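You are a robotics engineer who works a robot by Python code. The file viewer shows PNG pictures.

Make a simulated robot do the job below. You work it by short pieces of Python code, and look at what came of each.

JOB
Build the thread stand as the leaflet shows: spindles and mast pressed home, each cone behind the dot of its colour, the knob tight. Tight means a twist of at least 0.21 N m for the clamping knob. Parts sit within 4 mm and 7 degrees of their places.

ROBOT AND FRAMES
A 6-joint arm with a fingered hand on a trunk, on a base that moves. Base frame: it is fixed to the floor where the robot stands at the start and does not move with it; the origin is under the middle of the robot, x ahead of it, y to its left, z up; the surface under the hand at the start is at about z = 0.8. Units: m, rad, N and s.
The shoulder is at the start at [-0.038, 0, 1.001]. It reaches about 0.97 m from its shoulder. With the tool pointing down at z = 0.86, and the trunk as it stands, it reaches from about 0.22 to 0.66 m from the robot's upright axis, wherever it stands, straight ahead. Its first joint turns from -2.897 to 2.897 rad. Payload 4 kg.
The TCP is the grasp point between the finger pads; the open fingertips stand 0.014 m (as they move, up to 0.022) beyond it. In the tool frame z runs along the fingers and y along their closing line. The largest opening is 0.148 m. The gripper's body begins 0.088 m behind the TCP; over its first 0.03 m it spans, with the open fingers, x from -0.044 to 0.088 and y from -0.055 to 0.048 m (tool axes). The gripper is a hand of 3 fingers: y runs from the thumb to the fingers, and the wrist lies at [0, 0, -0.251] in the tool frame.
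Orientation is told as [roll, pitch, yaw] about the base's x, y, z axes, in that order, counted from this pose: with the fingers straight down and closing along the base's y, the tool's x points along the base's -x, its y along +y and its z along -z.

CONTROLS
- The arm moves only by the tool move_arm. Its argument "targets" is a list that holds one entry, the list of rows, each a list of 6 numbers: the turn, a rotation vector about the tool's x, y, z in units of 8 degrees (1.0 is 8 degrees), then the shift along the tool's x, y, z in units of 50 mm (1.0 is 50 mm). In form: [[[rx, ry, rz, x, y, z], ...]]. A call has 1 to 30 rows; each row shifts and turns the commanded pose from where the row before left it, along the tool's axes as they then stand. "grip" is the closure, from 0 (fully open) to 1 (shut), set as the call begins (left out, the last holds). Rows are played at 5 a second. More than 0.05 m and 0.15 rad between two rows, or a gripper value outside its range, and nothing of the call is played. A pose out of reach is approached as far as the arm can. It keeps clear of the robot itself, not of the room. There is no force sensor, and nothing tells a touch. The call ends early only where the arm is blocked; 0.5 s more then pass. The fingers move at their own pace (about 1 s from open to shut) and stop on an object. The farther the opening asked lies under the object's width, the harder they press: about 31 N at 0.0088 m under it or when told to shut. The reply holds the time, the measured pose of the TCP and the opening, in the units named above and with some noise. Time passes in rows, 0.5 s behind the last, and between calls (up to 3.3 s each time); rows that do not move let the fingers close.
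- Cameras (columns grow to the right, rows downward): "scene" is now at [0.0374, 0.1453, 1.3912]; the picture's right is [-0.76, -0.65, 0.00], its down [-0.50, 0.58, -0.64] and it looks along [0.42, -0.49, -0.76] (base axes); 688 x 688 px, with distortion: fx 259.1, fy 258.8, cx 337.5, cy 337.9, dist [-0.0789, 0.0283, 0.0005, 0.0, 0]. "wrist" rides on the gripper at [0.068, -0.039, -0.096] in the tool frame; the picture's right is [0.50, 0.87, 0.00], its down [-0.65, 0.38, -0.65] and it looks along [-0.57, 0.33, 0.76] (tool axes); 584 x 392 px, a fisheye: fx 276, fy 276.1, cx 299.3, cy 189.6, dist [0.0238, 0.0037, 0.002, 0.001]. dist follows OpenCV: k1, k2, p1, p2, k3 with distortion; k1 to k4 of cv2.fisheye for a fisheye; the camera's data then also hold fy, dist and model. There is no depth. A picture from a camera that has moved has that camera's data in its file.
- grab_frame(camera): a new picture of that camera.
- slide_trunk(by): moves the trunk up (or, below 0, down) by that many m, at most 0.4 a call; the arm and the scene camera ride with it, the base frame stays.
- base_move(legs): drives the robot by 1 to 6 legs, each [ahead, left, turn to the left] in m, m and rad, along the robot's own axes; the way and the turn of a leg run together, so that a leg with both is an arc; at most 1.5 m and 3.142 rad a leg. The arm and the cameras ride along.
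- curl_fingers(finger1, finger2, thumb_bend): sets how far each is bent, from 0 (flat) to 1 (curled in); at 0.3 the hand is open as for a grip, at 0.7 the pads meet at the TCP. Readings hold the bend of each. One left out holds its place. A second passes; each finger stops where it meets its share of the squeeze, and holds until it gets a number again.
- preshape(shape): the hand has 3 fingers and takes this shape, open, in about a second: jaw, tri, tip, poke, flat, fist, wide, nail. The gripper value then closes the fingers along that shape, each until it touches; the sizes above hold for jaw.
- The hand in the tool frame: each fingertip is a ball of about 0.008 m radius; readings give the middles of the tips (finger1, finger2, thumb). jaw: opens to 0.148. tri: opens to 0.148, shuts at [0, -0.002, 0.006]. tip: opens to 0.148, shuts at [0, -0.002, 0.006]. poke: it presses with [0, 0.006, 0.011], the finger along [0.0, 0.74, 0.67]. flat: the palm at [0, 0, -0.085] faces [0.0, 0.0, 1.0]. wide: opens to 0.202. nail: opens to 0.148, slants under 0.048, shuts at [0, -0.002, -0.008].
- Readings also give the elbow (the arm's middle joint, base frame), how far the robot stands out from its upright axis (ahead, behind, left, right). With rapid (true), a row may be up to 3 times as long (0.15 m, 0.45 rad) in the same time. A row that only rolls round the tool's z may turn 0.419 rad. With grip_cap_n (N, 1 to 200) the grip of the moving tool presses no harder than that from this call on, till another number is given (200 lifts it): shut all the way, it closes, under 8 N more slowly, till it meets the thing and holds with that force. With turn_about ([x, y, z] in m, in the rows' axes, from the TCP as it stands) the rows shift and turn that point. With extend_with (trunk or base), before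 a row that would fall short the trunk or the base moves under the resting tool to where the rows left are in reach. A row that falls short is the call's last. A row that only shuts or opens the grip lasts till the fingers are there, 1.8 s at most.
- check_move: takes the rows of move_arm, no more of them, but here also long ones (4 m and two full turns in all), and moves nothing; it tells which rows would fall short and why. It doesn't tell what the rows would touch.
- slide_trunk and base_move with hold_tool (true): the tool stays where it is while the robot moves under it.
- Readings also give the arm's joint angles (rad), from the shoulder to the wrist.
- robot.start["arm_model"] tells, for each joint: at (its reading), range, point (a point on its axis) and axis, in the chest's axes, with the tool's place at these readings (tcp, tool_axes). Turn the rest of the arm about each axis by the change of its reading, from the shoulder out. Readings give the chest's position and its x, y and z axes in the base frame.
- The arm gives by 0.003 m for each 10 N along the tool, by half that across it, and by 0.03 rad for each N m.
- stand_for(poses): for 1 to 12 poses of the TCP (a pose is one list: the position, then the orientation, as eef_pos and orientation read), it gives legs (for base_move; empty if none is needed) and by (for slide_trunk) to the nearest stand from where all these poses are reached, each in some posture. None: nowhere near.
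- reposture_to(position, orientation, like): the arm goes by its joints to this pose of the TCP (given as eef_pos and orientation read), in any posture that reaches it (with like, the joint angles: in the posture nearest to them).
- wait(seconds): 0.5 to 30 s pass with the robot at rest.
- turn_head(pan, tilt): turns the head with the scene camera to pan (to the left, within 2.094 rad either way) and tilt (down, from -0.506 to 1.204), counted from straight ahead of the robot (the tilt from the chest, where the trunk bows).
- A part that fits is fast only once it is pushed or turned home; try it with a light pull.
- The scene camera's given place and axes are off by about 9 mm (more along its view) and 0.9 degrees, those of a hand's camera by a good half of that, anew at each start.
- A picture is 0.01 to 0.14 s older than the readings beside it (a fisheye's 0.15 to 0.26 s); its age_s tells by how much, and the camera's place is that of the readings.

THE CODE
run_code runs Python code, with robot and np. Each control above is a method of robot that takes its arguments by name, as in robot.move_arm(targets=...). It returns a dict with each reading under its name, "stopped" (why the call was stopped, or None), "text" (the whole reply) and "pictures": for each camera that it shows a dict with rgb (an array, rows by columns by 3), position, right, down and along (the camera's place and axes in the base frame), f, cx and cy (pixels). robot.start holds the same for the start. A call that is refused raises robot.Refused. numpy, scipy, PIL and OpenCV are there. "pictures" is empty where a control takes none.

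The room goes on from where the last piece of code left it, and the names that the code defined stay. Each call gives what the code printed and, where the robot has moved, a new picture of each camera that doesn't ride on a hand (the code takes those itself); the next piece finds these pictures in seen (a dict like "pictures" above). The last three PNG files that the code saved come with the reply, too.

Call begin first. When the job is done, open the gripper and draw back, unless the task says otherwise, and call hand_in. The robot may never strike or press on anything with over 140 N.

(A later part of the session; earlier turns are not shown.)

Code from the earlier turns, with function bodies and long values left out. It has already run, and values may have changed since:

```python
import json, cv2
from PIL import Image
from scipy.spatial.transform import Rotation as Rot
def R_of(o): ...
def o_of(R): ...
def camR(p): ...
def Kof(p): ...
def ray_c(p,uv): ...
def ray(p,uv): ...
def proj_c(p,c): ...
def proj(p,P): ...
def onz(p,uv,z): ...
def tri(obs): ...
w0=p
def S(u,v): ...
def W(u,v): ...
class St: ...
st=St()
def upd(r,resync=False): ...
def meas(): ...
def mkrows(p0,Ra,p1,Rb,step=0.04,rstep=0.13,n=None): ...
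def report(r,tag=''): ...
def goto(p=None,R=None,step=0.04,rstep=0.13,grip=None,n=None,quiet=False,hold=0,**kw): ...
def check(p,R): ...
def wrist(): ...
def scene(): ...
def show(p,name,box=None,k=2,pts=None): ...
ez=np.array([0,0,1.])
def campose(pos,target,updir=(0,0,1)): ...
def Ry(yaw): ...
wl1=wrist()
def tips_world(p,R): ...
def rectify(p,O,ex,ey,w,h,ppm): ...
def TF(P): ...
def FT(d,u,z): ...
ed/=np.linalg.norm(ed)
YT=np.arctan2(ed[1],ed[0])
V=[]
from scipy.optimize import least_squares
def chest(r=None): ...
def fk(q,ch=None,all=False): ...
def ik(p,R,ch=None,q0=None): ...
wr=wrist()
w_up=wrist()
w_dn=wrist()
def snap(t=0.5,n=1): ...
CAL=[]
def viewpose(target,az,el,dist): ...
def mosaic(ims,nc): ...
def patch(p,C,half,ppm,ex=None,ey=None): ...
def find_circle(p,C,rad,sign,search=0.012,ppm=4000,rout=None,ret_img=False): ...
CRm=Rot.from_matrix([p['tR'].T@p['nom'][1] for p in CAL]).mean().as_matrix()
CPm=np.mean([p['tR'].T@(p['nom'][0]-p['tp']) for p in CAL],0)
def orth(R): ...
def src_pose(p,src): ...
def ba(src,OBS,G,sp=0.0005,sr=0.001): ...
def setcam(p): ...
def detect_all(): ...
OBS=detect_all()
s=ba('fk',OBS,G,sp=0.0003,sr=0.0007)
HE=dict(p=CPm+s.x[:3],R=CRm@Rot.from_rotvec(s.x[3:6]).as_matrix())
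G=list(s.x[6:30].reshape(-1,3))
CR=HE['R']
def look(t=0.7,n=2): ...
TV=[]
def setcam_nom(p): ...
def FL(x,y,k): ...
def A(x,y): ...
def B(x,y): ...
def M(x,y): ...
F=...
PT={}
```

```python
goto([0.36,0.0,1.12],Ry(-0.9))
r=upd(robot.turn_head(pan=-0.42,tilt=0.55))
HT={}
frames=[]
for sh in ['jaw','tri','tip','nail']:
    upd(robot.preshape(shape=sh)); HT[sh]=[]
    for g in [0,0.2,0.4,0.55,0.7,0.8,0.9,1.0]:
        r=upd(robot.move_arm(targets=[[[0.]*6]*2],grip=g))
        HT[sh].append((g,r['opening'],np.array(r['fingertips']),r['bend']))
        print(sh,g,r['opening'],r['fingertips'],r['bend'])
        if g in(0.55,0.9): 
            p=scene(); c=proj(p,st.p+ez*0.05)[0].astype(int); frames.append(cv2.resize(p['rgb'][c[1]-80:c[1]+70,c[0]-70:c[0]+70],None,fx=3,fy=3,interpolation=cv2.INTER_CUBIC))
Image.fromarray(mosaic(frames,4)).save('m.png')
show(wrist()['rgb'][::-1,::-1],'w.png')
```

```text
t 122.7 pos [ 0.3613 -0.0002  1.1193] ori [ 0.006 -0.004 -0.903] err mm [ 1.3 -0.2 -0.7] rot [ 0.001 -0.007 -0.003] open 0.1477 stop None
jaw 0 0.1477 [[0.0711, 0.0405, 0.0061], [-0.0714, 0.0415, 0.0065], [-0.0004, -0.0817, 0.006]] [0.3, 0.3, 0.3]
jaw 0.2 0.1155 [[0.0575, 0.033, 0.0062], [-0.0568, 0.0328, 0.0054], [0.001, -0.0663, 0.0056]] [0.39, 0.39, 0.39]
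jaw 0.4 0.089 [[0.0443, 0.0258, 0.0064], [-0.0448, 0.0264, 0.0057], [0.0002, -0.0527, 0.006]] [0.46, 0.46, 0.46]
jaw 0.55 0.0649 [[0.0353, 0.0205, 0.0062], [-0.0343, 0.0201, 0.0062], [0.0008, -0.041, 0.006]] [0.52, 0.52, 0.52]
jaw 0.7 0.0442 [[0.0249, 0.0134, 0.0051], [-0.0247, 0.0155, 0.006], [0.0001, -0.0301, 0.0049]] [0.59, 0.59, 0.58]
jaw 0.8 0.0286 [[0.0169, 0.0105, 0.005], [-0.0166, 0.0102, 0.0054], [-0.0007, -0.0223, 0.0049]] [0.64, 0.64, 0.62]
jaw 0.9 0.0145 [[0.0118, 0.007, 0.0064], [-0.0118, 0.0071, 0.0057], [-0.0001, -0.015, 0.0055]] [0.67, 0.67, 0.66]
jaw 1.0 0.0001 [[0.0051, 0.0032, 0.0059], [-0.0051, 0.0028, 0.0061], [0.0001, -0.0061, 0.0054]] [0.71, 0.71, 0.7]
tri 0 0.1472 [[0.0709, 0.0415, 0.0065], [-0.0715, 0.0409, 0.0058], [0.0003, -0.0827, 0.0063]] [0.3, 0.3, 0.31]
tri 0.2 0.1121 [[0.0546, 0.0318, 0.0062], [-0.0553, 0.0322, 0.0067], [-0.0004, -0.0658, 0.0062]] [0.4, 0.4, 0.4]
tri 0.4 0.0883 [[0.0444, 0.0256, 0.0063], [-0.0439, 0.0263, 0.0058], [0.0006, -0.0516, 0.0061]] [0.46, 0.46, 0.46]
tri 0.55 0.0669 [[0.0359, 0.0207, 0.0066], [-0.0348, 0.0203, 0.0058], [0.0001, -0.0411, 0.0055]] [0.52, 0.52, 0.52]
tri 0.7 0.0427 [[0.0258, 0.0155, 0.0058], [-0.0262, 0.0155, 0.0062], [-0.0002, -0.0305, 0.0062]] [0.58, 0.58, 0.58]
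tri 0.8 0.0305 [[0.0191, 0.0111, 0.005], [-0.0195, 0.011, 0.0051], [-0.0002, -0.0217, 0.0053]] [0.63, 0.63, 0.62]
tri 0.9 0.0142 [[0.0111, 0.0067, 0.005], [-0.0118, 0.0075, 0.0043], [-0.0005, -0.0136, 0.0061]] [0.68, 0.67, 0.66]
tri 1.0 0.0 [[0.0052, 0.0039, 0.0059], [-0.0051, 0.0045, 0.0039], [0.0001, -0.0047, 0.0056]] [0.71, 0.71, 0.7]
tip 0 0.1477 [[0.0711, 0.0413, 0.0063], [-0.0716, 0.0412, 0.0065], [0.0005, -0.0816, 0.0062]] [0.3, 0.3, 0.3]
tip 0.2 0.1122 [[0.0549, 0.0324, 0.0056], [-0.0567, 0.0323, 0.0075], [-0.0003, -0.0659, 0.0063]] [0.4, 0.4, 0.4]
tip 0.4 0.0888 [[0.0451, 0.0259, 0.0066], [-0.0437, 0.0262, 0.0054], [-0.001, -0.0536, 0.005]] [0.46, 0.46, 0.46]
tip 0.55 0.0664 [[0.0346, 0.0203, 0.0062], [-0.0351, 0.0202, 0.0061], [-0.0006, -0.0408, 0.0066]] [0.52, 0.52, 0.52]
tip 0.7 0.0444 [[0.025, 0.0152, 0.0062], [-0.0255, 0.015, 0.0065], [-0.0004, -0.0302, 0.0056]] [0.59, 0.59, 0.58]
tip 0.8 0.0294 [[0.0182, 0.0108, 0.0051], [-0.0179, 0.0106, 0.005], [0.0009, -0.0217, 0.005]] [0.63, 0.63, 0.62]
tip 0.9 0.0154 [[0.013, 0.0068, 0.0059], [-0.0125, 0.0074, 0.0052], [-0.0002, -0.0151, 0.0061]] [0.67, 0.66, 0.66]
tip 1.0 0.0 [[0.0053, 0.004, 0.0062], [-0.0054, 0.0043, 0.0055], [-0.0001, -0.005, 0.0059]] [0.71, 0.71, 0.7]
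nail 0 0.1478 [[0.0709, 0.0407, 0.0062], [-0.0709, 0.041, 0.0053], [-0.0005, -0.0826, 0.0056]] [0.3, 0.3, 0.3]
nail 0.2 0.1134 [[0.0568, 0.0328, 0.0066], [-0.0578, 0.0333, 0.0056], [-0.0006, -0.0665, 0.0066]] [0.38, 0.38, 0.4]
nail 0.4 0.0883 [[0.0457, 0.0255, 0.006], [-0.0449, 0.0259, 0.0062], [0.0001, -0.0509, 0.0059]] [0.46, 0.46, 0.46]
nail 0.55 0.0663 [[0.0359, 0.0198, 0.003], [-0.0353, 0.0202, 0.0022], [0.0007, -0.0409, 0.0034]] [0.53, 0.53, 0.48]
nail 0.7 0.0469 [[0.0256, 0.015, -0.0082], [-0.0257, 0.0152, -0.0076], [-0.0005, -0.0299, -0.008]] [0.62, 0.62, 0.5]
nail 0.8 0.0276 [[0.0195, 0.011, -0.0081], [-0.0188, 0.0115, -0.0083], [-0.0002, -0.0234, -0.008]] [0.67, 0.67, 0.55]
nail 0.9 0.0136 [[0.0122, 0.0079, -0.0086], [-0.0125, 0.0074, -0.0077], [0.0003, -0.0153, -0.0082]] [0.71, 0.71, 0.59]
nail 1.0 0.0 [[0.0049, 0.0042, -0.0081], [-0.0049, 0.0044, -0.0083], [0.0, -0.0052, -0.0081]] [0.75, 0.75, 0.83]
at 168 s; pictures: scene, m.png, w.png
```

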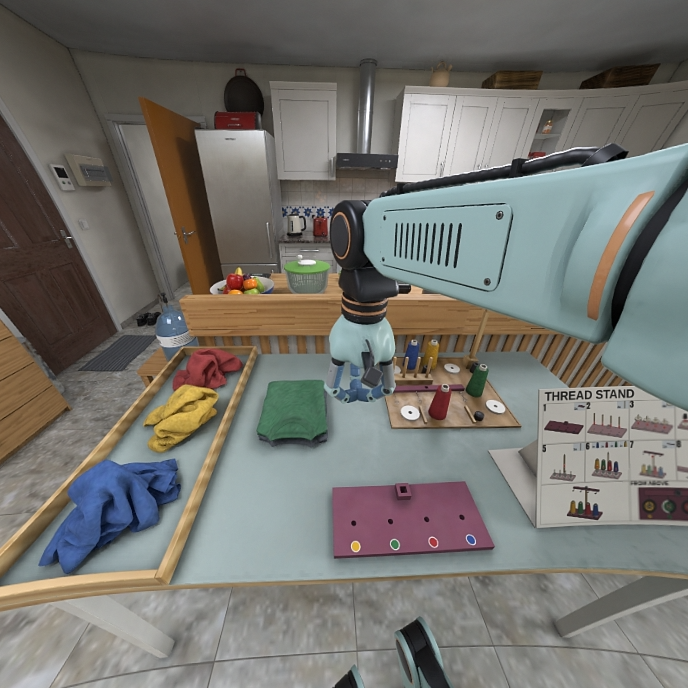

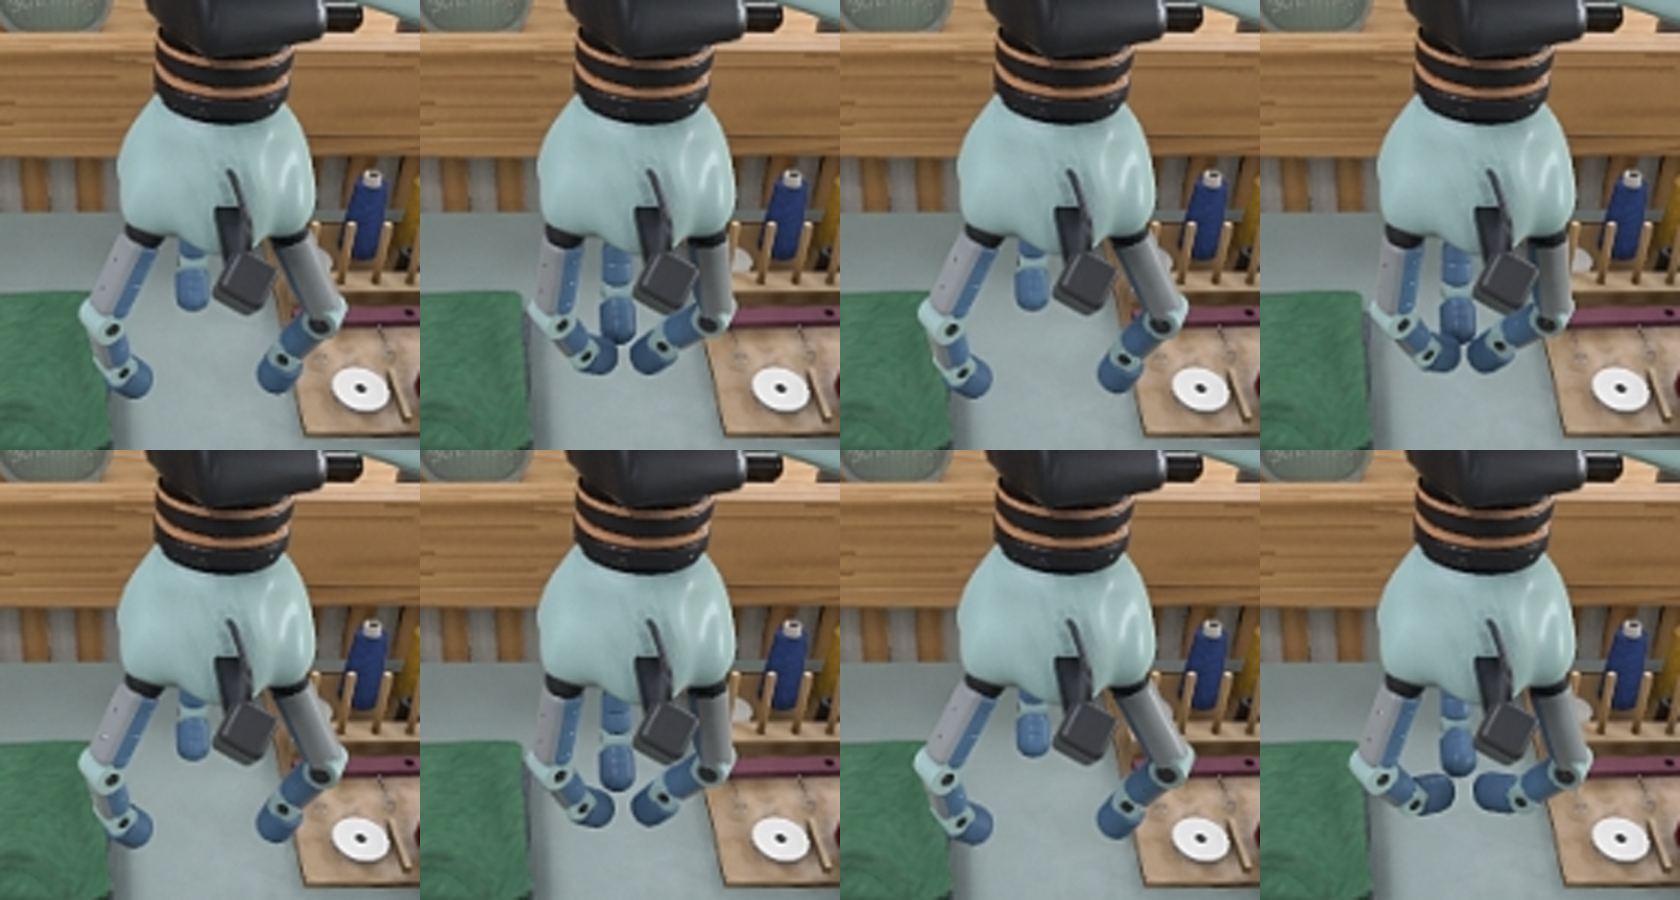

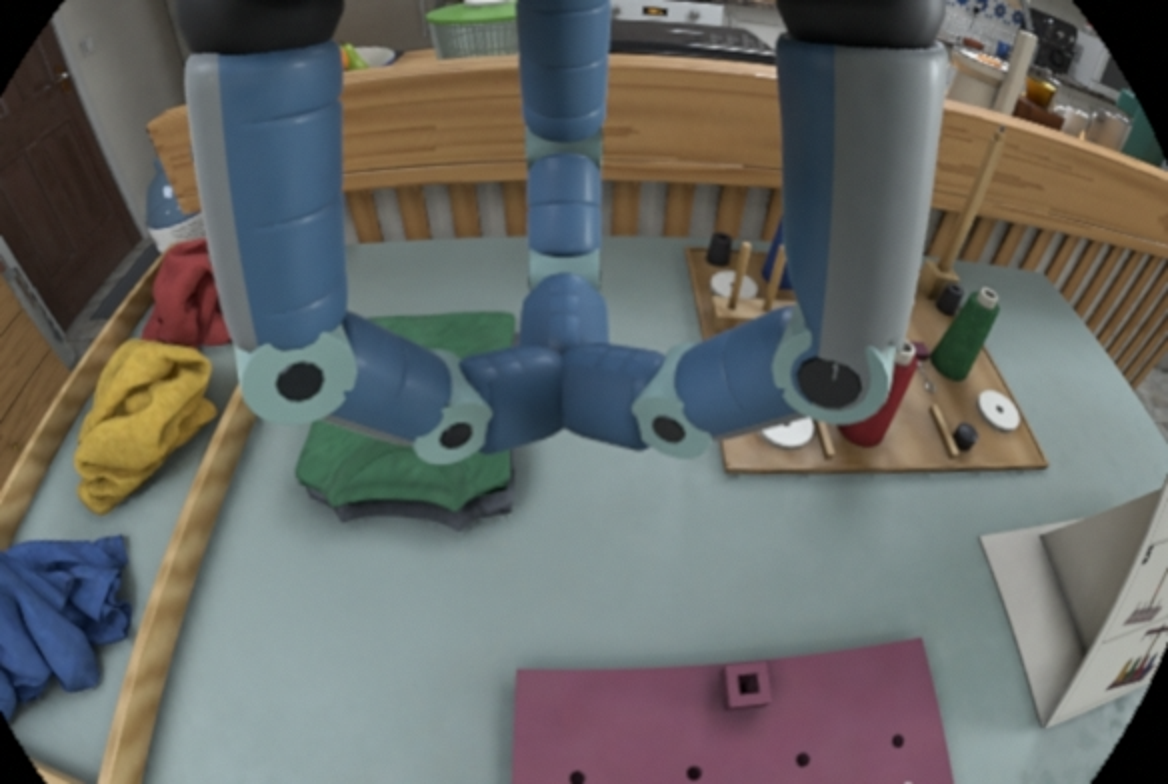

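```python
upd(robot.preshape(shape='jaw')); upd(robot.move_arm(targets=[[[0.]*6]],grip=0.0))
goto(FT(0.33,-0.1,1.2),Ry(-1.0),quiet=True)
goto([0.12,-0.40,1.22],Ry(-1.9),quiet=True)
goto([-0.12,-0.44,1.2],Ry(-3.3),quiet=True)
goto([-0.16,-0.45,1.1],Ry(-4.6),quiet=True)
pt,Rt=campose(FT(-0.06,-0.56,0.74),FT(0.16,0,0.70))
print(TF(pt),TF(tips_world(pt,Rt)),o_of(Rt),check(pt,Rt))
```

```text
[-0.0153 -0.4447  0.7333] [[-0.0885 -0.4415  0.6998]
 [ 0.0082 -0.3875  0.787 ]
 [ 0.0419 -0.4934  0.7001]] [ 0.4676 -0.6693  0.1091] every row is in reach
fingertips at the last pose, as now bent (base frame): [[-0.253, -0.371, 0.699], [-0.143, -0.359, 0.786], [-0.153, -0.47, 0.699]]
at 178 s; pictures: scene
```

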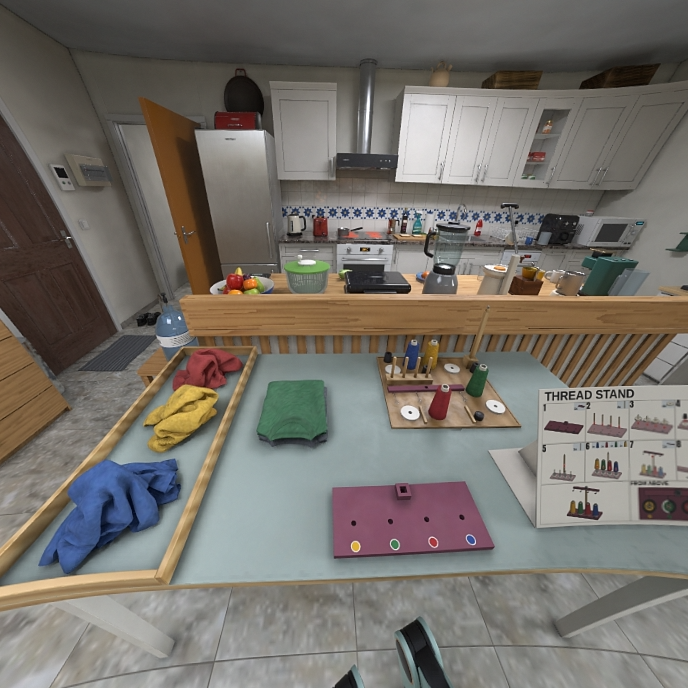

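```python
r=upd(robot.turn_head(pan=-1.9,tilt=1.0))
```

```text
at 180 s; pictures: scene
```

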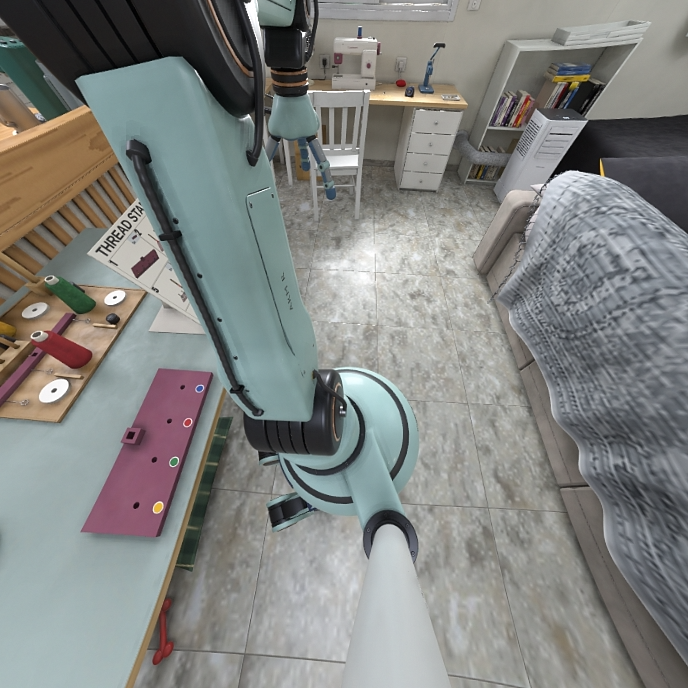

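```python
s_down=seen['scene']
goto(pt+ez*0.2,Rt,quiet=True)
goto(pt,Rt)
wu=look(); show(wu['rgb'][::-1,::-1],'w0.png',k=2.2)
pt2,Rt2=campose(FT(-0.04,-0.52,0.72),FT(0.25,0,0.25))
print(TF(pt2),TF(tips_world(pt2,Rt2)))
goto(pt2,Rt2)
wu2=look(); show(wu2['rgb'][::-1,::-1],'w1.png',k=2.2)
goto([-0.16,-0.45,1.1],Ry(-4.6),quiet=True)
```

```text
t 184.3 pos [-0.1887 -0.4025  0.7326] ori [ 0.471 -0.672  0.106] err mm [-2.4  1.6 -0.7] rot [ 0.003 -0.002 -0.001] open 0.1474 stop None
[ 0.0073 -0.434   0.6445] [[-0.072  -0.434   0.6303]
 [ 0.0477 -0.3634  0.6537]
 [ 0.0504 -0.5026  0.6309]]
 t 186.5 pos [-0.1611 -0.4002  0.6428] ori [ 0.093 -0.172  0.131] err mm [ 0.2  2.8 -1.7] rot [ 0.    -0.002 -0.003] open 0.1474 stop None
at 190 s; pictures: scene, w0.png, w1.png
```

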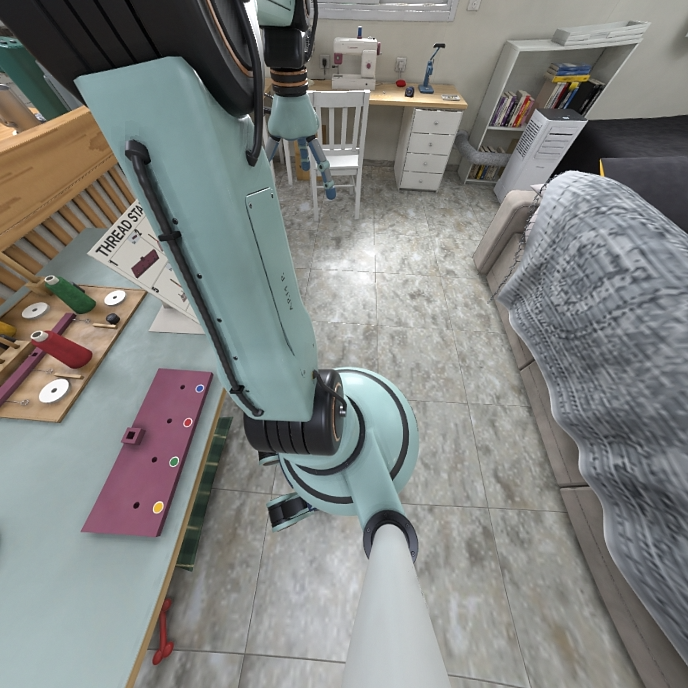

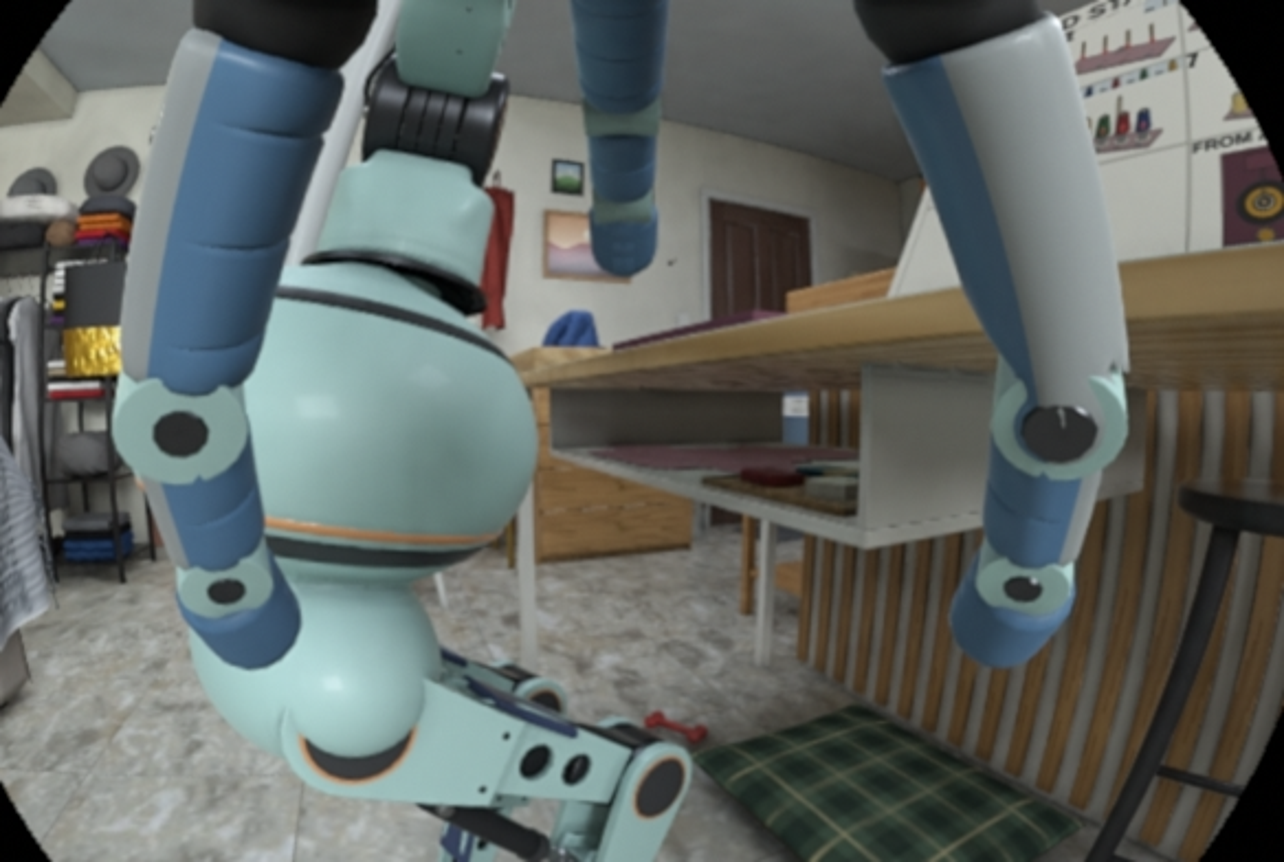

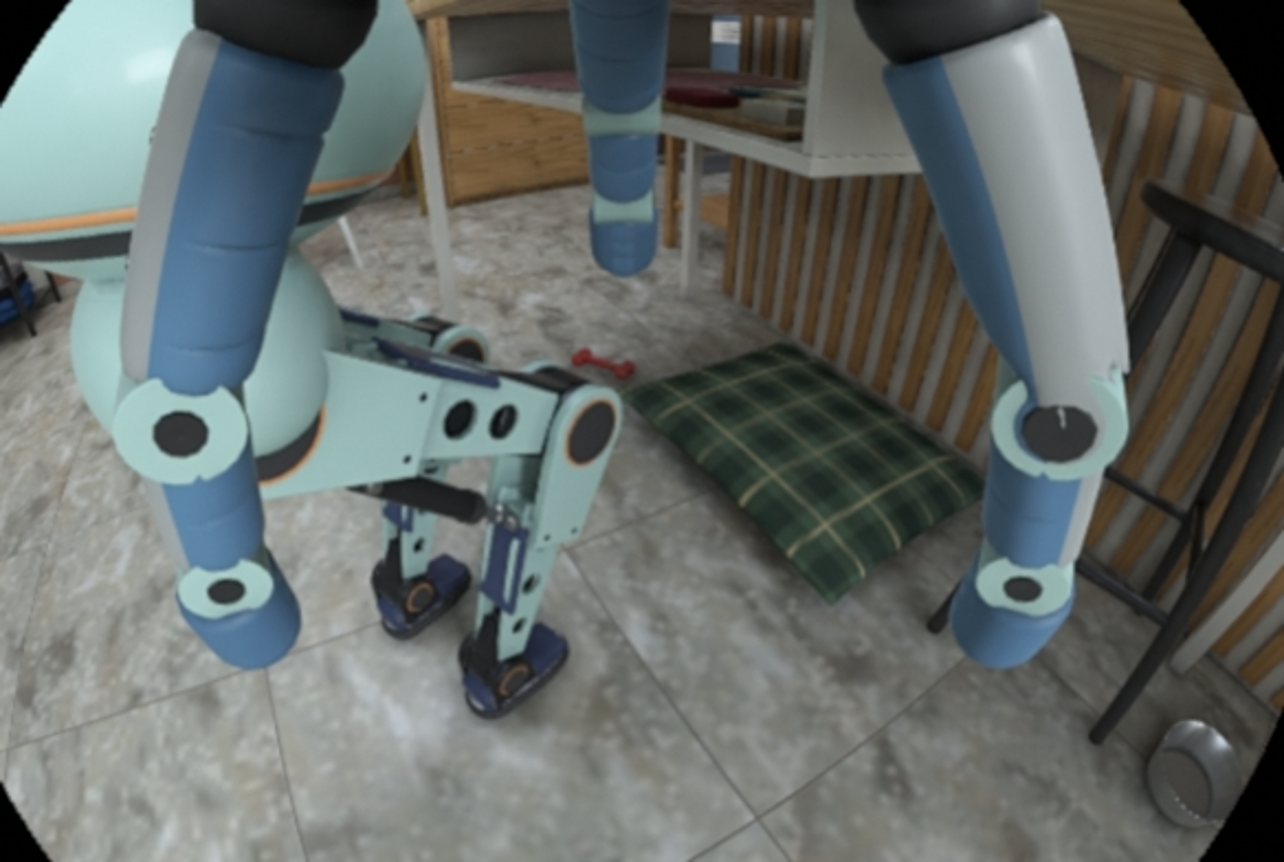

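```python
def U(x,y): return (wu,FL(x,y,2.2))
def U2(x,y): return (wu2,FL(x,y,2.2))
for n,o in [('shelf near',[U(866,548),U2(810,177)]),('shelf far',[U(552,456),U2(453,89)])]:
    X,e=tri(o); print(n,TF(X),e)
print('pillow',TF(onz(wu2,[FL(832,602,2.2),FL(622,392,2.2)],0.03)),'toes',TF(onz(wu2,[FL(566,650,2.2),FL(470,578,2.2)],0.02)))
def hit(p,uv,n,c):
    d=ray(p,uv); t=(c-p['position']@n)/(d@n); return p['position']+d*t[:,None]
# table edge from calibrated views
print('edge top',TF(onz(wr,[FL(872,450,2.5),FL(890,600,2.5),FL(905,800,2.5)],0.80)))
print('edge in low view',TF(hit(wu,[FL(1200,249,2.2),FL(1200,318,2.2),FL(800,312,2.2),FL(800,340,2.2)],ed,0.160)))
# body outline on the plane y=0
print(hit(wr,[FL(x,y,2.5) for x,y in [(733,540),(725,495),(712,462),(697,440),(693,415),(697,350),(394,530),(420,450),(470,410)]],np.array([0,1.,0]),0))
print(hit(wu,[FL(x,y,2.2) for x,y in [(538,430),(530,390),(510,360),(485,330),(484,300),(494,210),(508,100),(515,515),(480,550)]],np.array([0,1.,0]),0))
print(wu['position'])
q=np.array([0,1.0,0,0.035,0,1.5,0]); _,_,js=fk(q,all=True); print(np.linalg.norm(js[5]-js[1]),np.linalg.norm(js[3]-js[1]),np.linalg.norm(js[5]-js[3]))
```

```text
shelf near [ 0.3189 -0.1765  0.6141] [array([0., 0.]), array([-0., -0.])]
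shelf far [0.202  0.4442 0.6486] [array([ 0.2, -0.2]), array([-0.2,  0.2])]
pillow [[ 0.4683 -0.2214  0.03  ]
 [ 0.4679  0.4001  0.03  ]] toes [[ 0.1079 -0.0934  0.02  ]
 [ 0.034   0.0871  0.02  ]]
edge top [[ 0.1817  0.0019  0.8   ]
 [ 0.1834 -0.1987  0.8   ]
 [ 0.184  -0.3601  0.8   ]]
edge in low view [[ 0.16   -0.5005  0.7925]
 [ 0.16   -0.4986  0.77  ]
 [ 0.16   -0.2775  0.793 ]
 [ 0.16   -0.2771  0.7765]]
[[ 0.0533  0.      0.6608]
 [ 0.0437  0.      0.7236]
 [ 0.03    0.      0.767 ]
 [ 0.0151  0.      0.7951]
 [ 0.0116  0.      0.8234]
 [ 0.0166  0.      0.8899]
 [-0.2916  0.      0.749 ]
 [-0.2436  0.      0.8319]
 [-0.1904  0.      0.8634]]
[[ 0.0871  0.      0.7124]
 [ 0.0775  0.      0.7523]
 [ 0.0536  0.      0.7811]
 [ 0.025  -0.      0.8084]
 [ 0.0234  0.      0.8369]
 [ 0.0316  0.      0.9274]
 [ 0.0417  0.      1.0518]
 [ 0.0576  0.      0.6297]
 [ 0.0161 -0.      0.6006]]
[-0.2733 -0.4919  0.7389]
0.7212577475453429 0.376354324818712 0.3476958860495506
at 190 s; pictures: none, as the robot has not moved
```

```python
goto([-0.12,-0.44,1.2],Ry(-3.3),quiet=True)
goto([0.12,-0.40,1.22],Ry(-1.9),quiet=True)
goto(FT(0.36,-0.05,1.15),Ry(-0.9),quiet=True)
goto([0.33,0,1.1],Ry(-0.5),quiet=True)
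r=upd(robot.slide_trunk(by=-0.05,hold_tool=True)); print(r['chest position'],r['chest axes'])
upd(robot.turn_head(pan=-0.6,tilt=1.0))
for x,y in [(0.15,0),(0.15,-0.08),(0.15,0.1),(0.15,0.18),(0.17,0),(0.19,0),(0.21,0)]:
    for z in (0.83,0.9,1.08):
        rows=mkrows(st.p,st.R,np.array([x,y,max(z,0.95)]),st.R)+mkrows(np.array([x,y,max(z,0.95)]),st.R,np.array([x,y,z]),st.R)
        print(x,y,z,robot.check_move(targets=[rows])['text'].split('\n')[0][:150])
```

```text
[-0.0617, 0.0011, 0.9549] [[0.9764, 0.0, -0.216], [0.0, 1.0, 0.0], [0.216, 0.0, 0.9764]]
0.15 0 0.83 would fall short: row 8, 9 (row 8: joint 3 at its end (1 is at the shoulder); short by 0.04 m and 0.0 rad; the last pose is in reach with the trunk mo
0.15 0 0.9 would fall short: row 8 (row 8: joint 3 at its end (1 is at the shoulder); short by 0.01 m and 0.0 rad; the last pose is in reach with the trunk moved
0.15 0 1.08 every row is in reach
0.15 -0.08 0.83 would fall short: row 9, 10 (row 9: the arm would meet the robot's body; short by 0.023 m and 0.0 rad; the last pose is in reach with the trunk moved 
0.15 -0.08 0.9 every row is in reach
0.15 -0.08 1.08 would fall short: row 5 (row 5: the arm would meet the robot's body; short by 0.022 m and 0.0 rad; the last pose is in reach with the trunk moved by 0
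0.15 0.1 0.83 would fall short: row 9, 10 (row 9: joint 3 at its end (1 is at the shoulder); short by 0.012 m and 0.0 rad; the last pose is in reach with the trunk 
0.15 0.1 0.9 every row is in reach
0.15 0.1 1.08 every row is in reach
0.15 0.18 0.83 every row is in reach
0.15 0.18 0.9 every row is in reach
0.15 0.18 1.08 every row is in reach
0.17 0 0.83 would fall short: row 8, 9 (row 8: joint 3 at its end (1 is at the shoulder); short by 0.02 m and 0.0 rad; the last pose is in reach with the trunk mo
0.17 0 0.9 every row is in reach
0.17 0 1.08 every row is in reach
0.19 0 0.83 would fall short: row 9 (row 9: joint 3 at its end (1 is at the shoulder); short by 0.036 m and 0.0 rad; the last pose is in reach with the trunk move
0.19 0 0.9 every row is in reach
0.19 0 1.08 every row is in reach
0.21 0 0.83 every row is in reach
0.21 0 0.9 every row is in reach
0.21 0 1.08 every row is in reach
at 202 s; pictures: scene
```

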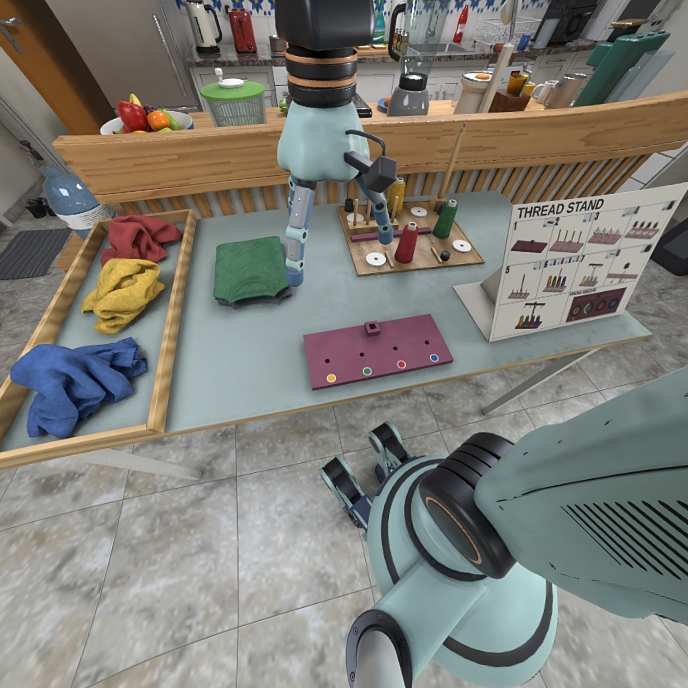

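```python
def robpose():
    x,y,h=st.r['robot x, y, heading']; return TF(np.array([x,y,0.]))[:2],h
def base_to(d,u,h=None,**kw):
    x,y,h0=st.r['robot x, y, heading']; h=YT if h is None else h
    D=FT(d,u,0)[:2]-np.array([x,y]); c,s_=np.cos(h0),np.sin(h0)
    legs=[[float(c*D[0]+s_*D[1]),float(-s_*D[0]+c*D[1]),float(h-h0) if abs(h-h0)<0.06 else 0.]]
    if abs(h-h0)>=0.06: legs.append([0.,0.,float(h-h0)])
    r=robot.base_move(legs=legs,**kw); upd(r)
    st.p,st.R=fk(r['joint angles']); st.R=orth(st.R)
    print('base',robpose(),'stop',r['stopped'],'t',r['t'],'tcp',TF(st.p))
    return r
r=base_to(0.0,-0.06)
r=base_to(0.08,-0.06); print(r['text'])
upd(robot.turn_head(pan=-1.3,tilt=1.2))
```

```text
base (array([-0.0017, -0.062 ]), -0.399) stop None t 204.4 tcp [ 0.3308 -0.0664  1.1014]
base (array([ 0.0771, -0.06  ]), -0.394) stop None t 205.9 tcp [ 0.4096 -0.0644  1.0997]
t: 205.9
eef_pos: [0.3543, -0.217, 1.1006]
orientation: [0.002, 0.0, -0.903]
opening: 0.1474
shape: jaw
bend: [0.3, 0.3, 0.3]
fingertips: [[0.0698, 0.0398, 0.0062], [-0.0711, 0.0404, 0.0055], [-0.0001, -0.0819, 0.0062]]
joint angles: [0.012, -0.278, 0.0, 1.663, 0.005, 1.534, -1.077]
elbow: [0.0347, -0.0818, 1.3281]
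trunk travel left (down, up): [-0.1, 0.217]
robot x, y, heading: [0.0479, -0.0852, -0.394]
stands out: [0.421, 0.318, 0.353, 0.26]
chest position: [-0.0082, -0.0638, 0.9538]
chest axes: [[0.9005, -0.3775, -0.2158], [0.3866, 0.9223, 0.0], [0.199, -0.0834, 0.9764]]
head pan, tilt: [-0.6, 1.002]
at 207 s; pictures: scene
```

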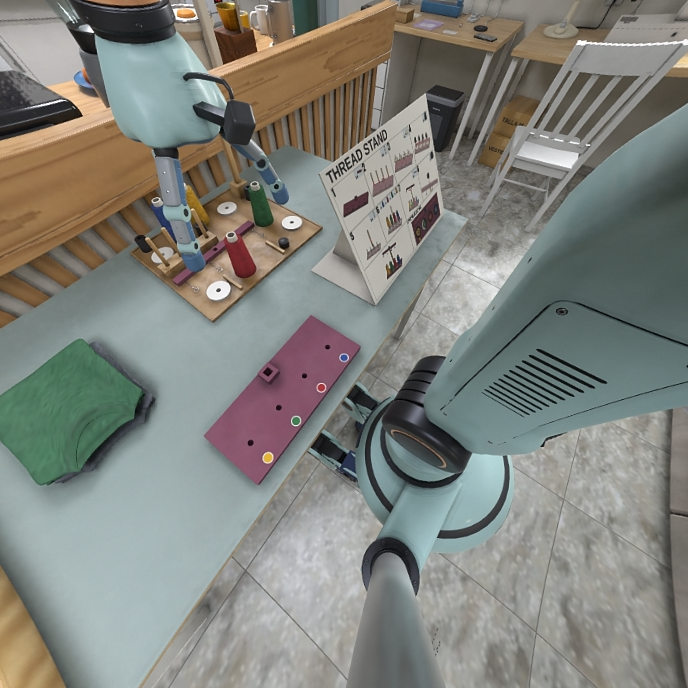

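```python
def RA(az): return Ry(YT+np.radians(az)-np.arctan2(-CR[1,2]*-1,-CR[0,2]))   # tool vertical, camera looking toward table azimuth az
def RA(az): return Ry(YT+np.radians(az-30))
goto(FT(0.29,0.0,0.98),RA(0))
fr=[]; FG={}
for g in [0,0.5,0.75,0.9]:
    upd(robot.move_arm(targets=[[[0.]*6]*2],grip=g)); p=look(); FG[g]=p
    fr.append(cv2.resize(p['rgb'][::-1,::-1],None,fx=1.5,fy=1.5,interpolation=cv2.INTER_CUBIC))
Image.fromarray(mosaic(fr,2)).save('m.png')
OFF=np.zeros(3)
def reloc(p,feats=range(8),verbose=True):
    ob=[]
    for j in feats:
        g=G[j]+OFF; uv=proj(p,g)[0]
        if not(12<uv[0]<572 and 12<uv[1]<380): continue
        o=find_circle(p,g,0.0052 if j<4 else 0.0099,-1 if j<4 else 1,search=0.005)
        if o['score']>22 and o['rms']<0.00022: ob.append((j,o['uv']))
    if len(ob)<3: print('reloc: too few',ob); return None
    X=np.array([G[j] for j,_ in ob]); UV=np.array([u for _,u in ob]); c=np.mean(G[:4],0)
    f=lambda x:(proj(p,(X-c)@Rot.from_rotvec([0,0,x[3]]).as_matrix().T+c+x[:3])-UV).ravel()
    s=least_squares(f,np.r_[OFF,0],x_scale=0.001)
    if verbose: print('reloc',[j for j,_ in ob],'d,u,z mm',np.round(TF(s.x[:3])*1000,2),'yaw',round(s.x[3],4),'px',round(np.std(s.fun),2))
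    return s.x
upd(robot.move_arm(targets=[[[0.]*6]*2],grip=0.0))
for az,d_ in [(0,0.23),(-60,0.25),(-90,0.26)]:
    goto(FT(d_,0.05+(0.06 if az else 0),0.95),RA(az)); p=look(); reloc(p)
```

```text
t 208.6 pos [ 0.2717 -0.109   0.9815] ori [ 0.002  0.    -0.922] err mm [4.3 3.2 1.5] rot [ 0.001 -0.002 -0.001] open 0.1474 stop None
 t 219.6 pos [ 0.2338 -0.0407  0.9508] ori [ 0.003 -0.005 -0.922] err mm [2.4 2.2 0.8] rot [-0.002 -0.005 -0.001] open 0.1478 stop None
reloc [0, 1, 2, 3, 4, 5, 6] d,u,z mm [0.82 0.19 0.04] yaw -0.0006 px 0.03
 t 222.6 pos [0.2744 0.0063 0.9503] ori [-0.007  0.001 -1.968] err mm [1.3 1.6 0.3] rot [0.004 0.006 0.   ] open 0.1478 stop None
reloc [0, 1, 2, 3, 4, 5] d,u,z mm [ 0.65  0.15 -0.42] yaw 0.0007 px 0.03
 t 224.6 pos [0.2853 0.0031 0.9518] ori [-0.005 -0.005 -2.49 ] err mm [3.  2.3 1.8] rot [0.001 0.007 0.002] open 0.1478 stop None
reloc [0, 1, 2, 3, 4, 5] d,u,z mm [0.67 0.58 0.  ] yaw -0.0001 px 0.04
at 225 s; pictures: scene, m.png
```

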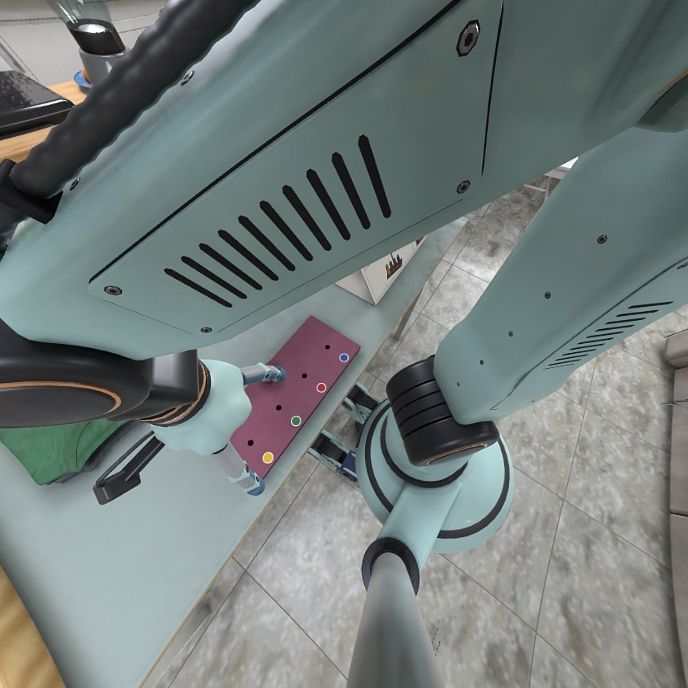

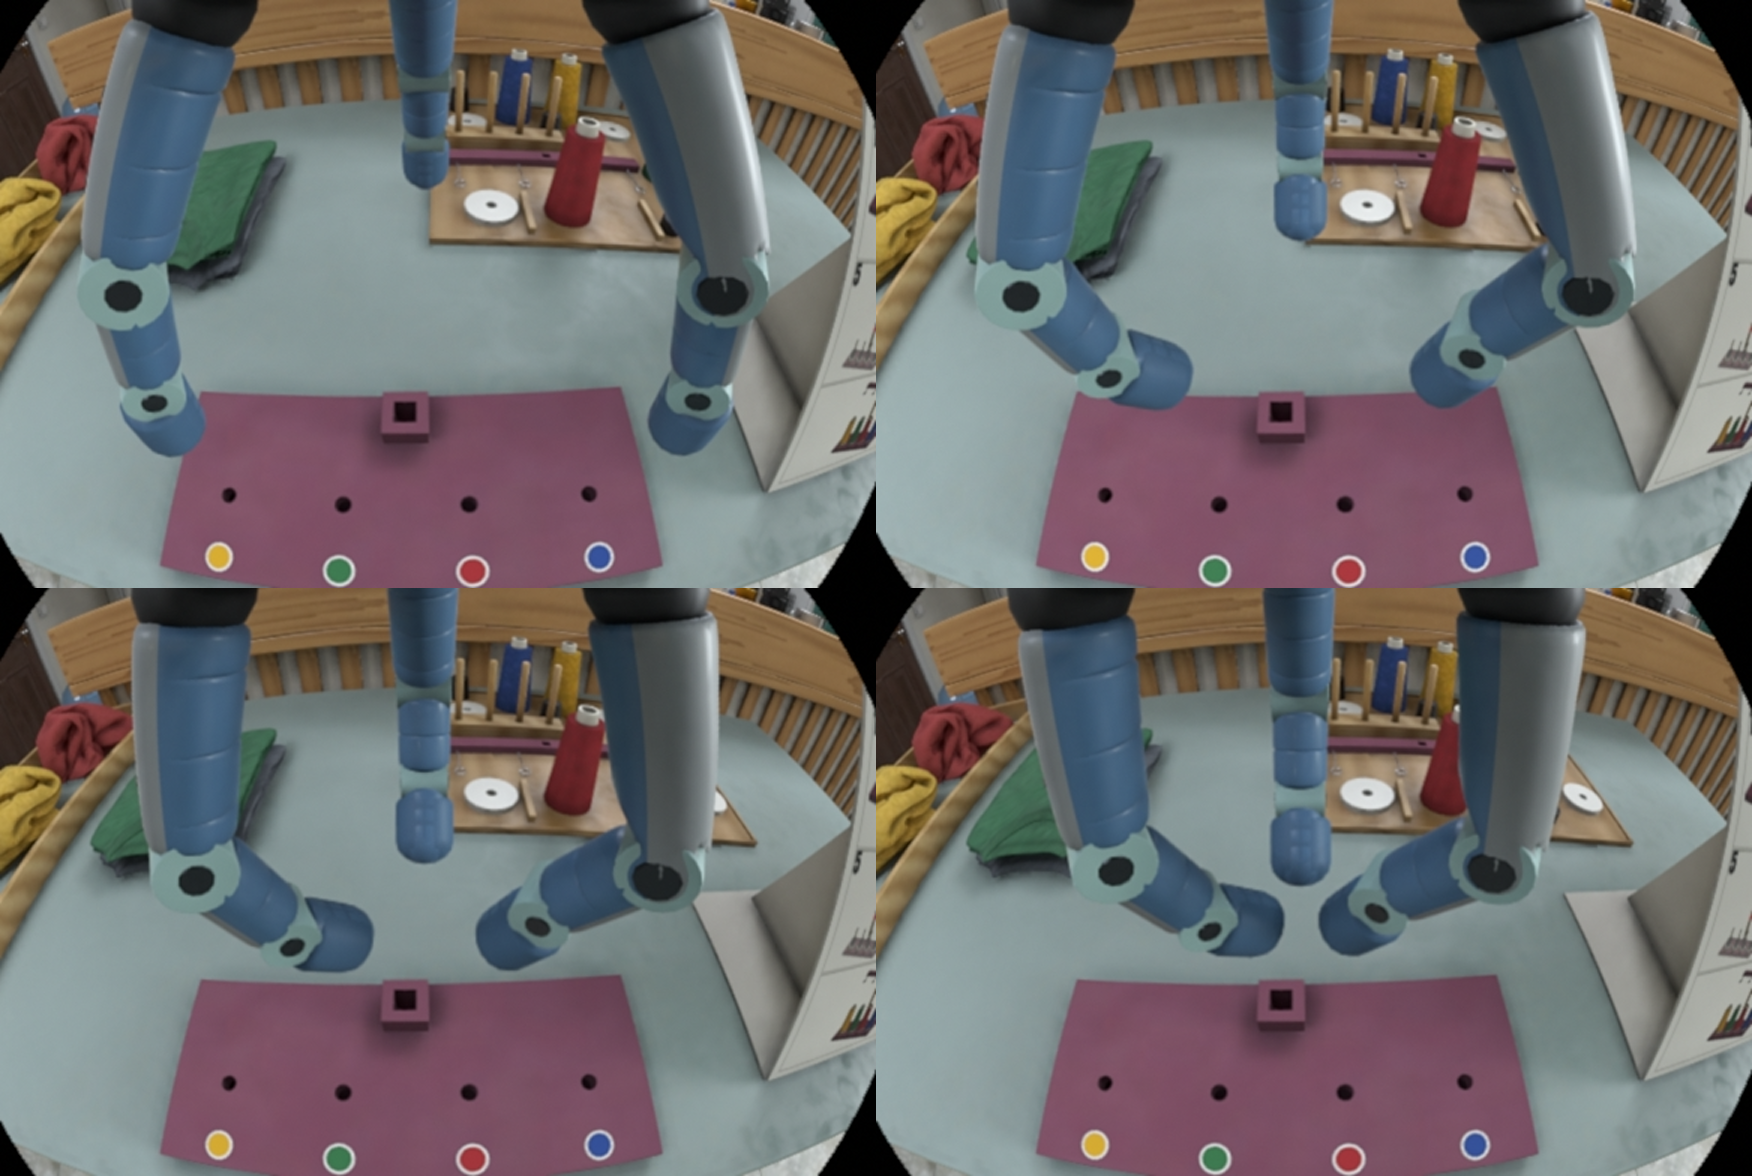

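```python
def toolray(p,uv): return ray_c(p,uv)@HE['R'].T
def fplane(p,uv,az,off):
    e=np.array([np.cos(az),np.sin(az),0]); n=np.array([-e[1],e[0],0]); n*=np.sign(n@HE['p'])
    d=toolray(p,uv); t=(off-HE['p']@n)/(d@n); X=HE['p']+d*t[:,None]
    return np.c_[X@e,X[:,2]]
px={0:([(123,295),(154,403),(180,30)],[(723,295),(697,401),(665,28)]),0.5:([(145,296),(233,379),(185,35)],[(711,295),(595,358),(660,30)]),0.75:([(196,292),(292,358),(190,35)],[(657,290),(538,338),(655,35)]),0.9:([(240,283),(333,343),(200,35)],[(620,286),(500,325),(645,35)])}
for g,(a,b) in px.items():
    print(g,'f1',fplane(FG[g],[FL(x,y,1.5) for x,y in a[:2]],np.radians(30),0.0095).ravel(),fplane(FG[g],[FL(*a[2],1.5)],np.radians(30),0),'th',fplane(FG[g],[FL(x,y,1.5) for x,y in b[:2]],np.radians(-90),0.0095).ravel(),FG[g]['r']['fingertips'][0])
def now():
    a,b=fk(st.r['joint angles']); return a,orth(b)
def sync(): st.p,st.R=now()
def err(p,R):
    a,b=now(); return a-p,Rot.from_matrix(b@R.T).as_rotvec()
def fine(p,R,it=3,tol=0.0004,rtol=0.004,verbose=True,**kw):
    for i in range(it):
        e,er=err(p,R)
        if np.linalg.norm(e)<tol and np.linalg.norm(er)<rtol: break
        sync(); goto(p,R,quiet=True,hold=1,**kw)
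    e,er=err(p,R)
    if verbose: print('fine it',i,'err',np.round(TF(e)*1000,2),np.round(TF(er),4))
    return e,er
P=FT(0.27,0.1,0.95); R=RA(-45)
sync(); goto(P,R); print(err(P,R))
for i in range(4):
    fine(P,R,it=1,tol=0)
for i in range(6):
    a,_=now(); goto(st.p+ed*0.0005,quiet=True,hold=1); b,Rb=now(); print(np.round(TF(b-a)*1000,2),np.round(TF(err(P,R)[1]),4))
for i in range(4):
    a,_=now(); goto(st.p-ez*0.005,quiet=True,hold=1); b,Rb=now(); print(np.round(TF(b-a)*1000,2),np.round(TF(err(P,R)[1]),4))
```

```text
0 f1 [ 0.0662 -0.0481  0.0771 -0.0169] [[ 0.0413 -0.0843]] th [ 0.0663 -0.0475  0.0774 -0.0175] [0.0698, 0.0398, 0.0062]
0.5 f1 [ 0.0627 -0.0458  0.0573 -0.0131] [[ 0.0407 -0.0833]] th [ 0.0644 -0.0464  0.0507 -0.0171] [0.0384, 0.0216, 0.0061]
0.75 f1 [ 0.0538 -0.0418  0.0421 -0.0113] [[ 0.04   -0.0831]] th [ 0.0551 -0.0425  0.0366 -0.0155] [0.0234, 0.0123, 0.0046]
0.9 f1 [ 0.0454 -0.0395  0.0313 -0.0101] [[ 0.0385 -0.0826]] th [ 0.0484 -0.0399  0.0269 -0.0144] [0.0128, 0.0067, 0.0053]
 t 227.0 pos [ 0.2865 -0.0127  0.9489] ori [ 0.002  0.    -1.708] err mm [-1.2 -0.4 -1.1] rot [-0.    -0.002 -0.002] open 0.1478 stop None
(array([-0.0004, -0.0006, -0.0014]), array([-0.0011, -0.0015, -0.0012]))
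fine it 0 err [0.56 0.33 0.02] [ 0.0005 -0.0026 -0.0019]
fine it 0 err [-0.16 -0.27  0.19] [ 0.0013 -0.0033 -0.004 ]
fine it 0 err [-0.12 -0.16 -0.36] [-0.0001 -0.0019 -0.0037]
fine it 0 err [-0.46  0.01  0.77] [0.0025 0.0107 0.0059]
[0.71 0.28 0.06] [0.0022 0.0107 0.005 ]
[-0.1  -0.04  0.04] [0.0023 0.0107 0.005 ]
[0. 0. 0.] [0.0023 0.0107 0.005 ]
[0.93 0.77 0.13] [0.0023 0.0107 0.0059]
[ 0.84 -1.32 -0.18] [0.0011 0.0106 0.0061]
[0.65 0.54 0.06] [0.001  0.0107 0.0061]
[ 0.1  0.5 -5.2] [0.0014 0.0114 0.0056]
[-0.66 -0.59 -4.79] [0.0014 0.01   0.0066]
[ 0.23  0.61 -5.2 ] [0.0025 0.0101 0.006 ]
[-0.17  0.06 -5.56] [0.0012 0.0103 0.0056]
at 235 s; pictures: scene
```

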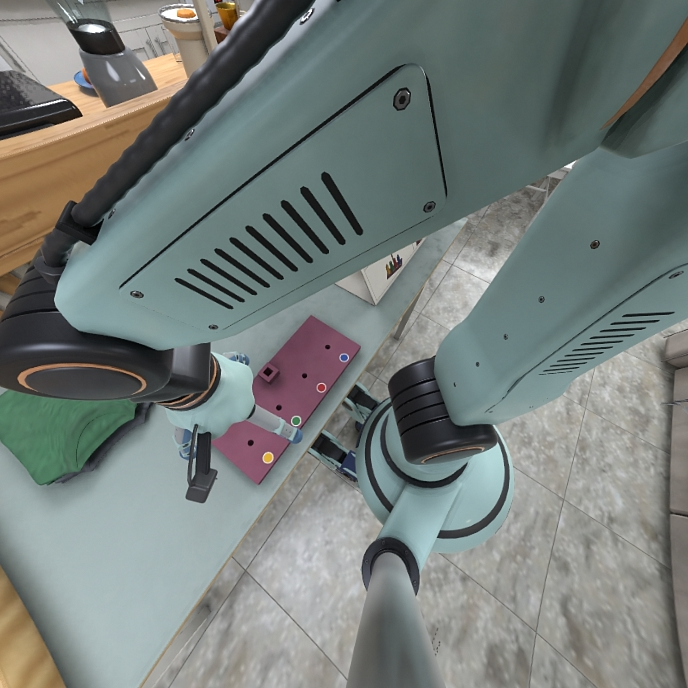

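```python
def fine(p,R=None,it=3,tol=0.0005,verbose=True,**kw):
    for i in range(it):
        e=now()[0]-p
        if np.linalg.norm(e)<tol: break
        goto(st.p-e,quiet=True,hold=1,**kw)
    e,er=err(p,st.R if R is None else R)
    if verbose: print('fine it',i,'err',np.round(TF(e)*1000,2),np.round(TF(er),4))
    return e,er
def trunk_now(): return -(st.r['trunk travel left (down, up)'][0]+0.15)
def trunk_to(h,hold=True):
    by=h-trunk_now()
    if abs(by)<0.004: return
    r=upd(robot.slide_trunk(by=float(by),hold_tool=hold)); sync(); print('trunk',round(trunk_now(),3),r['stopped'])
def Lreach(p,R):
    q,e=ik(p,R); _,_,js=fk(q,all=True); return round(float(np.linalg.norm(js[5]-js[1])),3),round(e,4),np.round(q,2)
def go(p,R=None,**kw):
    R=st.R if R is None else R
    tx=check(p,R)
    if not tx.startswith('every'): raise RuntimeError(tx)
    r=goto(p,R,**kw)
    if r['stopped']: raise RuntimeError('stopped: '+str(r['stopped']))
    return r
sync()
go(FT(0.42,0.0,1.02),RA(-45),quiet=True)
trunk_to(-0.03)
base_to(0.105,-0.06)
upd(robot.turn_head(pan=-0.3,tilt=0.85))
upd(robot.move_arm(targets=[[[0.]*6]*2],grip=0.6))
RV=[]
for d_,u_,z_,az in [(0.70,0.0,0.96,-75),(0.70,-0.04,0.96,-45),(0.68,-0.09,0.96,0),(0.68,-0.14,0.97,30)]:
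    print(Lreach(FT(d_,u_,z_),RA(az)))
    go(FT(d_,u_,z_),RA(az),quiet=True); RV.append(look())
Image.fromarray(mosaic([cv2.resize(p['rgb'][::-1,::-1],None,fx=1.5,fy=1.5,interpolation=cv2.INTER_CUBIC) for p in RV],2)).save('m.png')
```

```text
trunk -0.03 None
base (array([ 0.1058, -0.0613]), -0.394) stop None t 238.8 tcp [0.4489 0.0017 1.022 ]
(0.675, np.float64(0.0), array([-0.11,  0.54,  0.  ,  0.95, -0.02,  1.44,  0.37]))
(0.673, np.float64(0.0), array([-0.04,  0.53,  0.  ,  0.97, -0.01,  1.43, -0.23]))
(0.654, np.float64(0.0), array([ 0.05,  0.46,  0.  ,  1.1 ,  0.01,  1.38, -1.11]))
(0.662, np.float64(0.0), array([ 0.15,  0.47,  0.  ,  1.04,  0.03,  1.42, -1.72]))
at 252 s; pictures: scene, m.png
```

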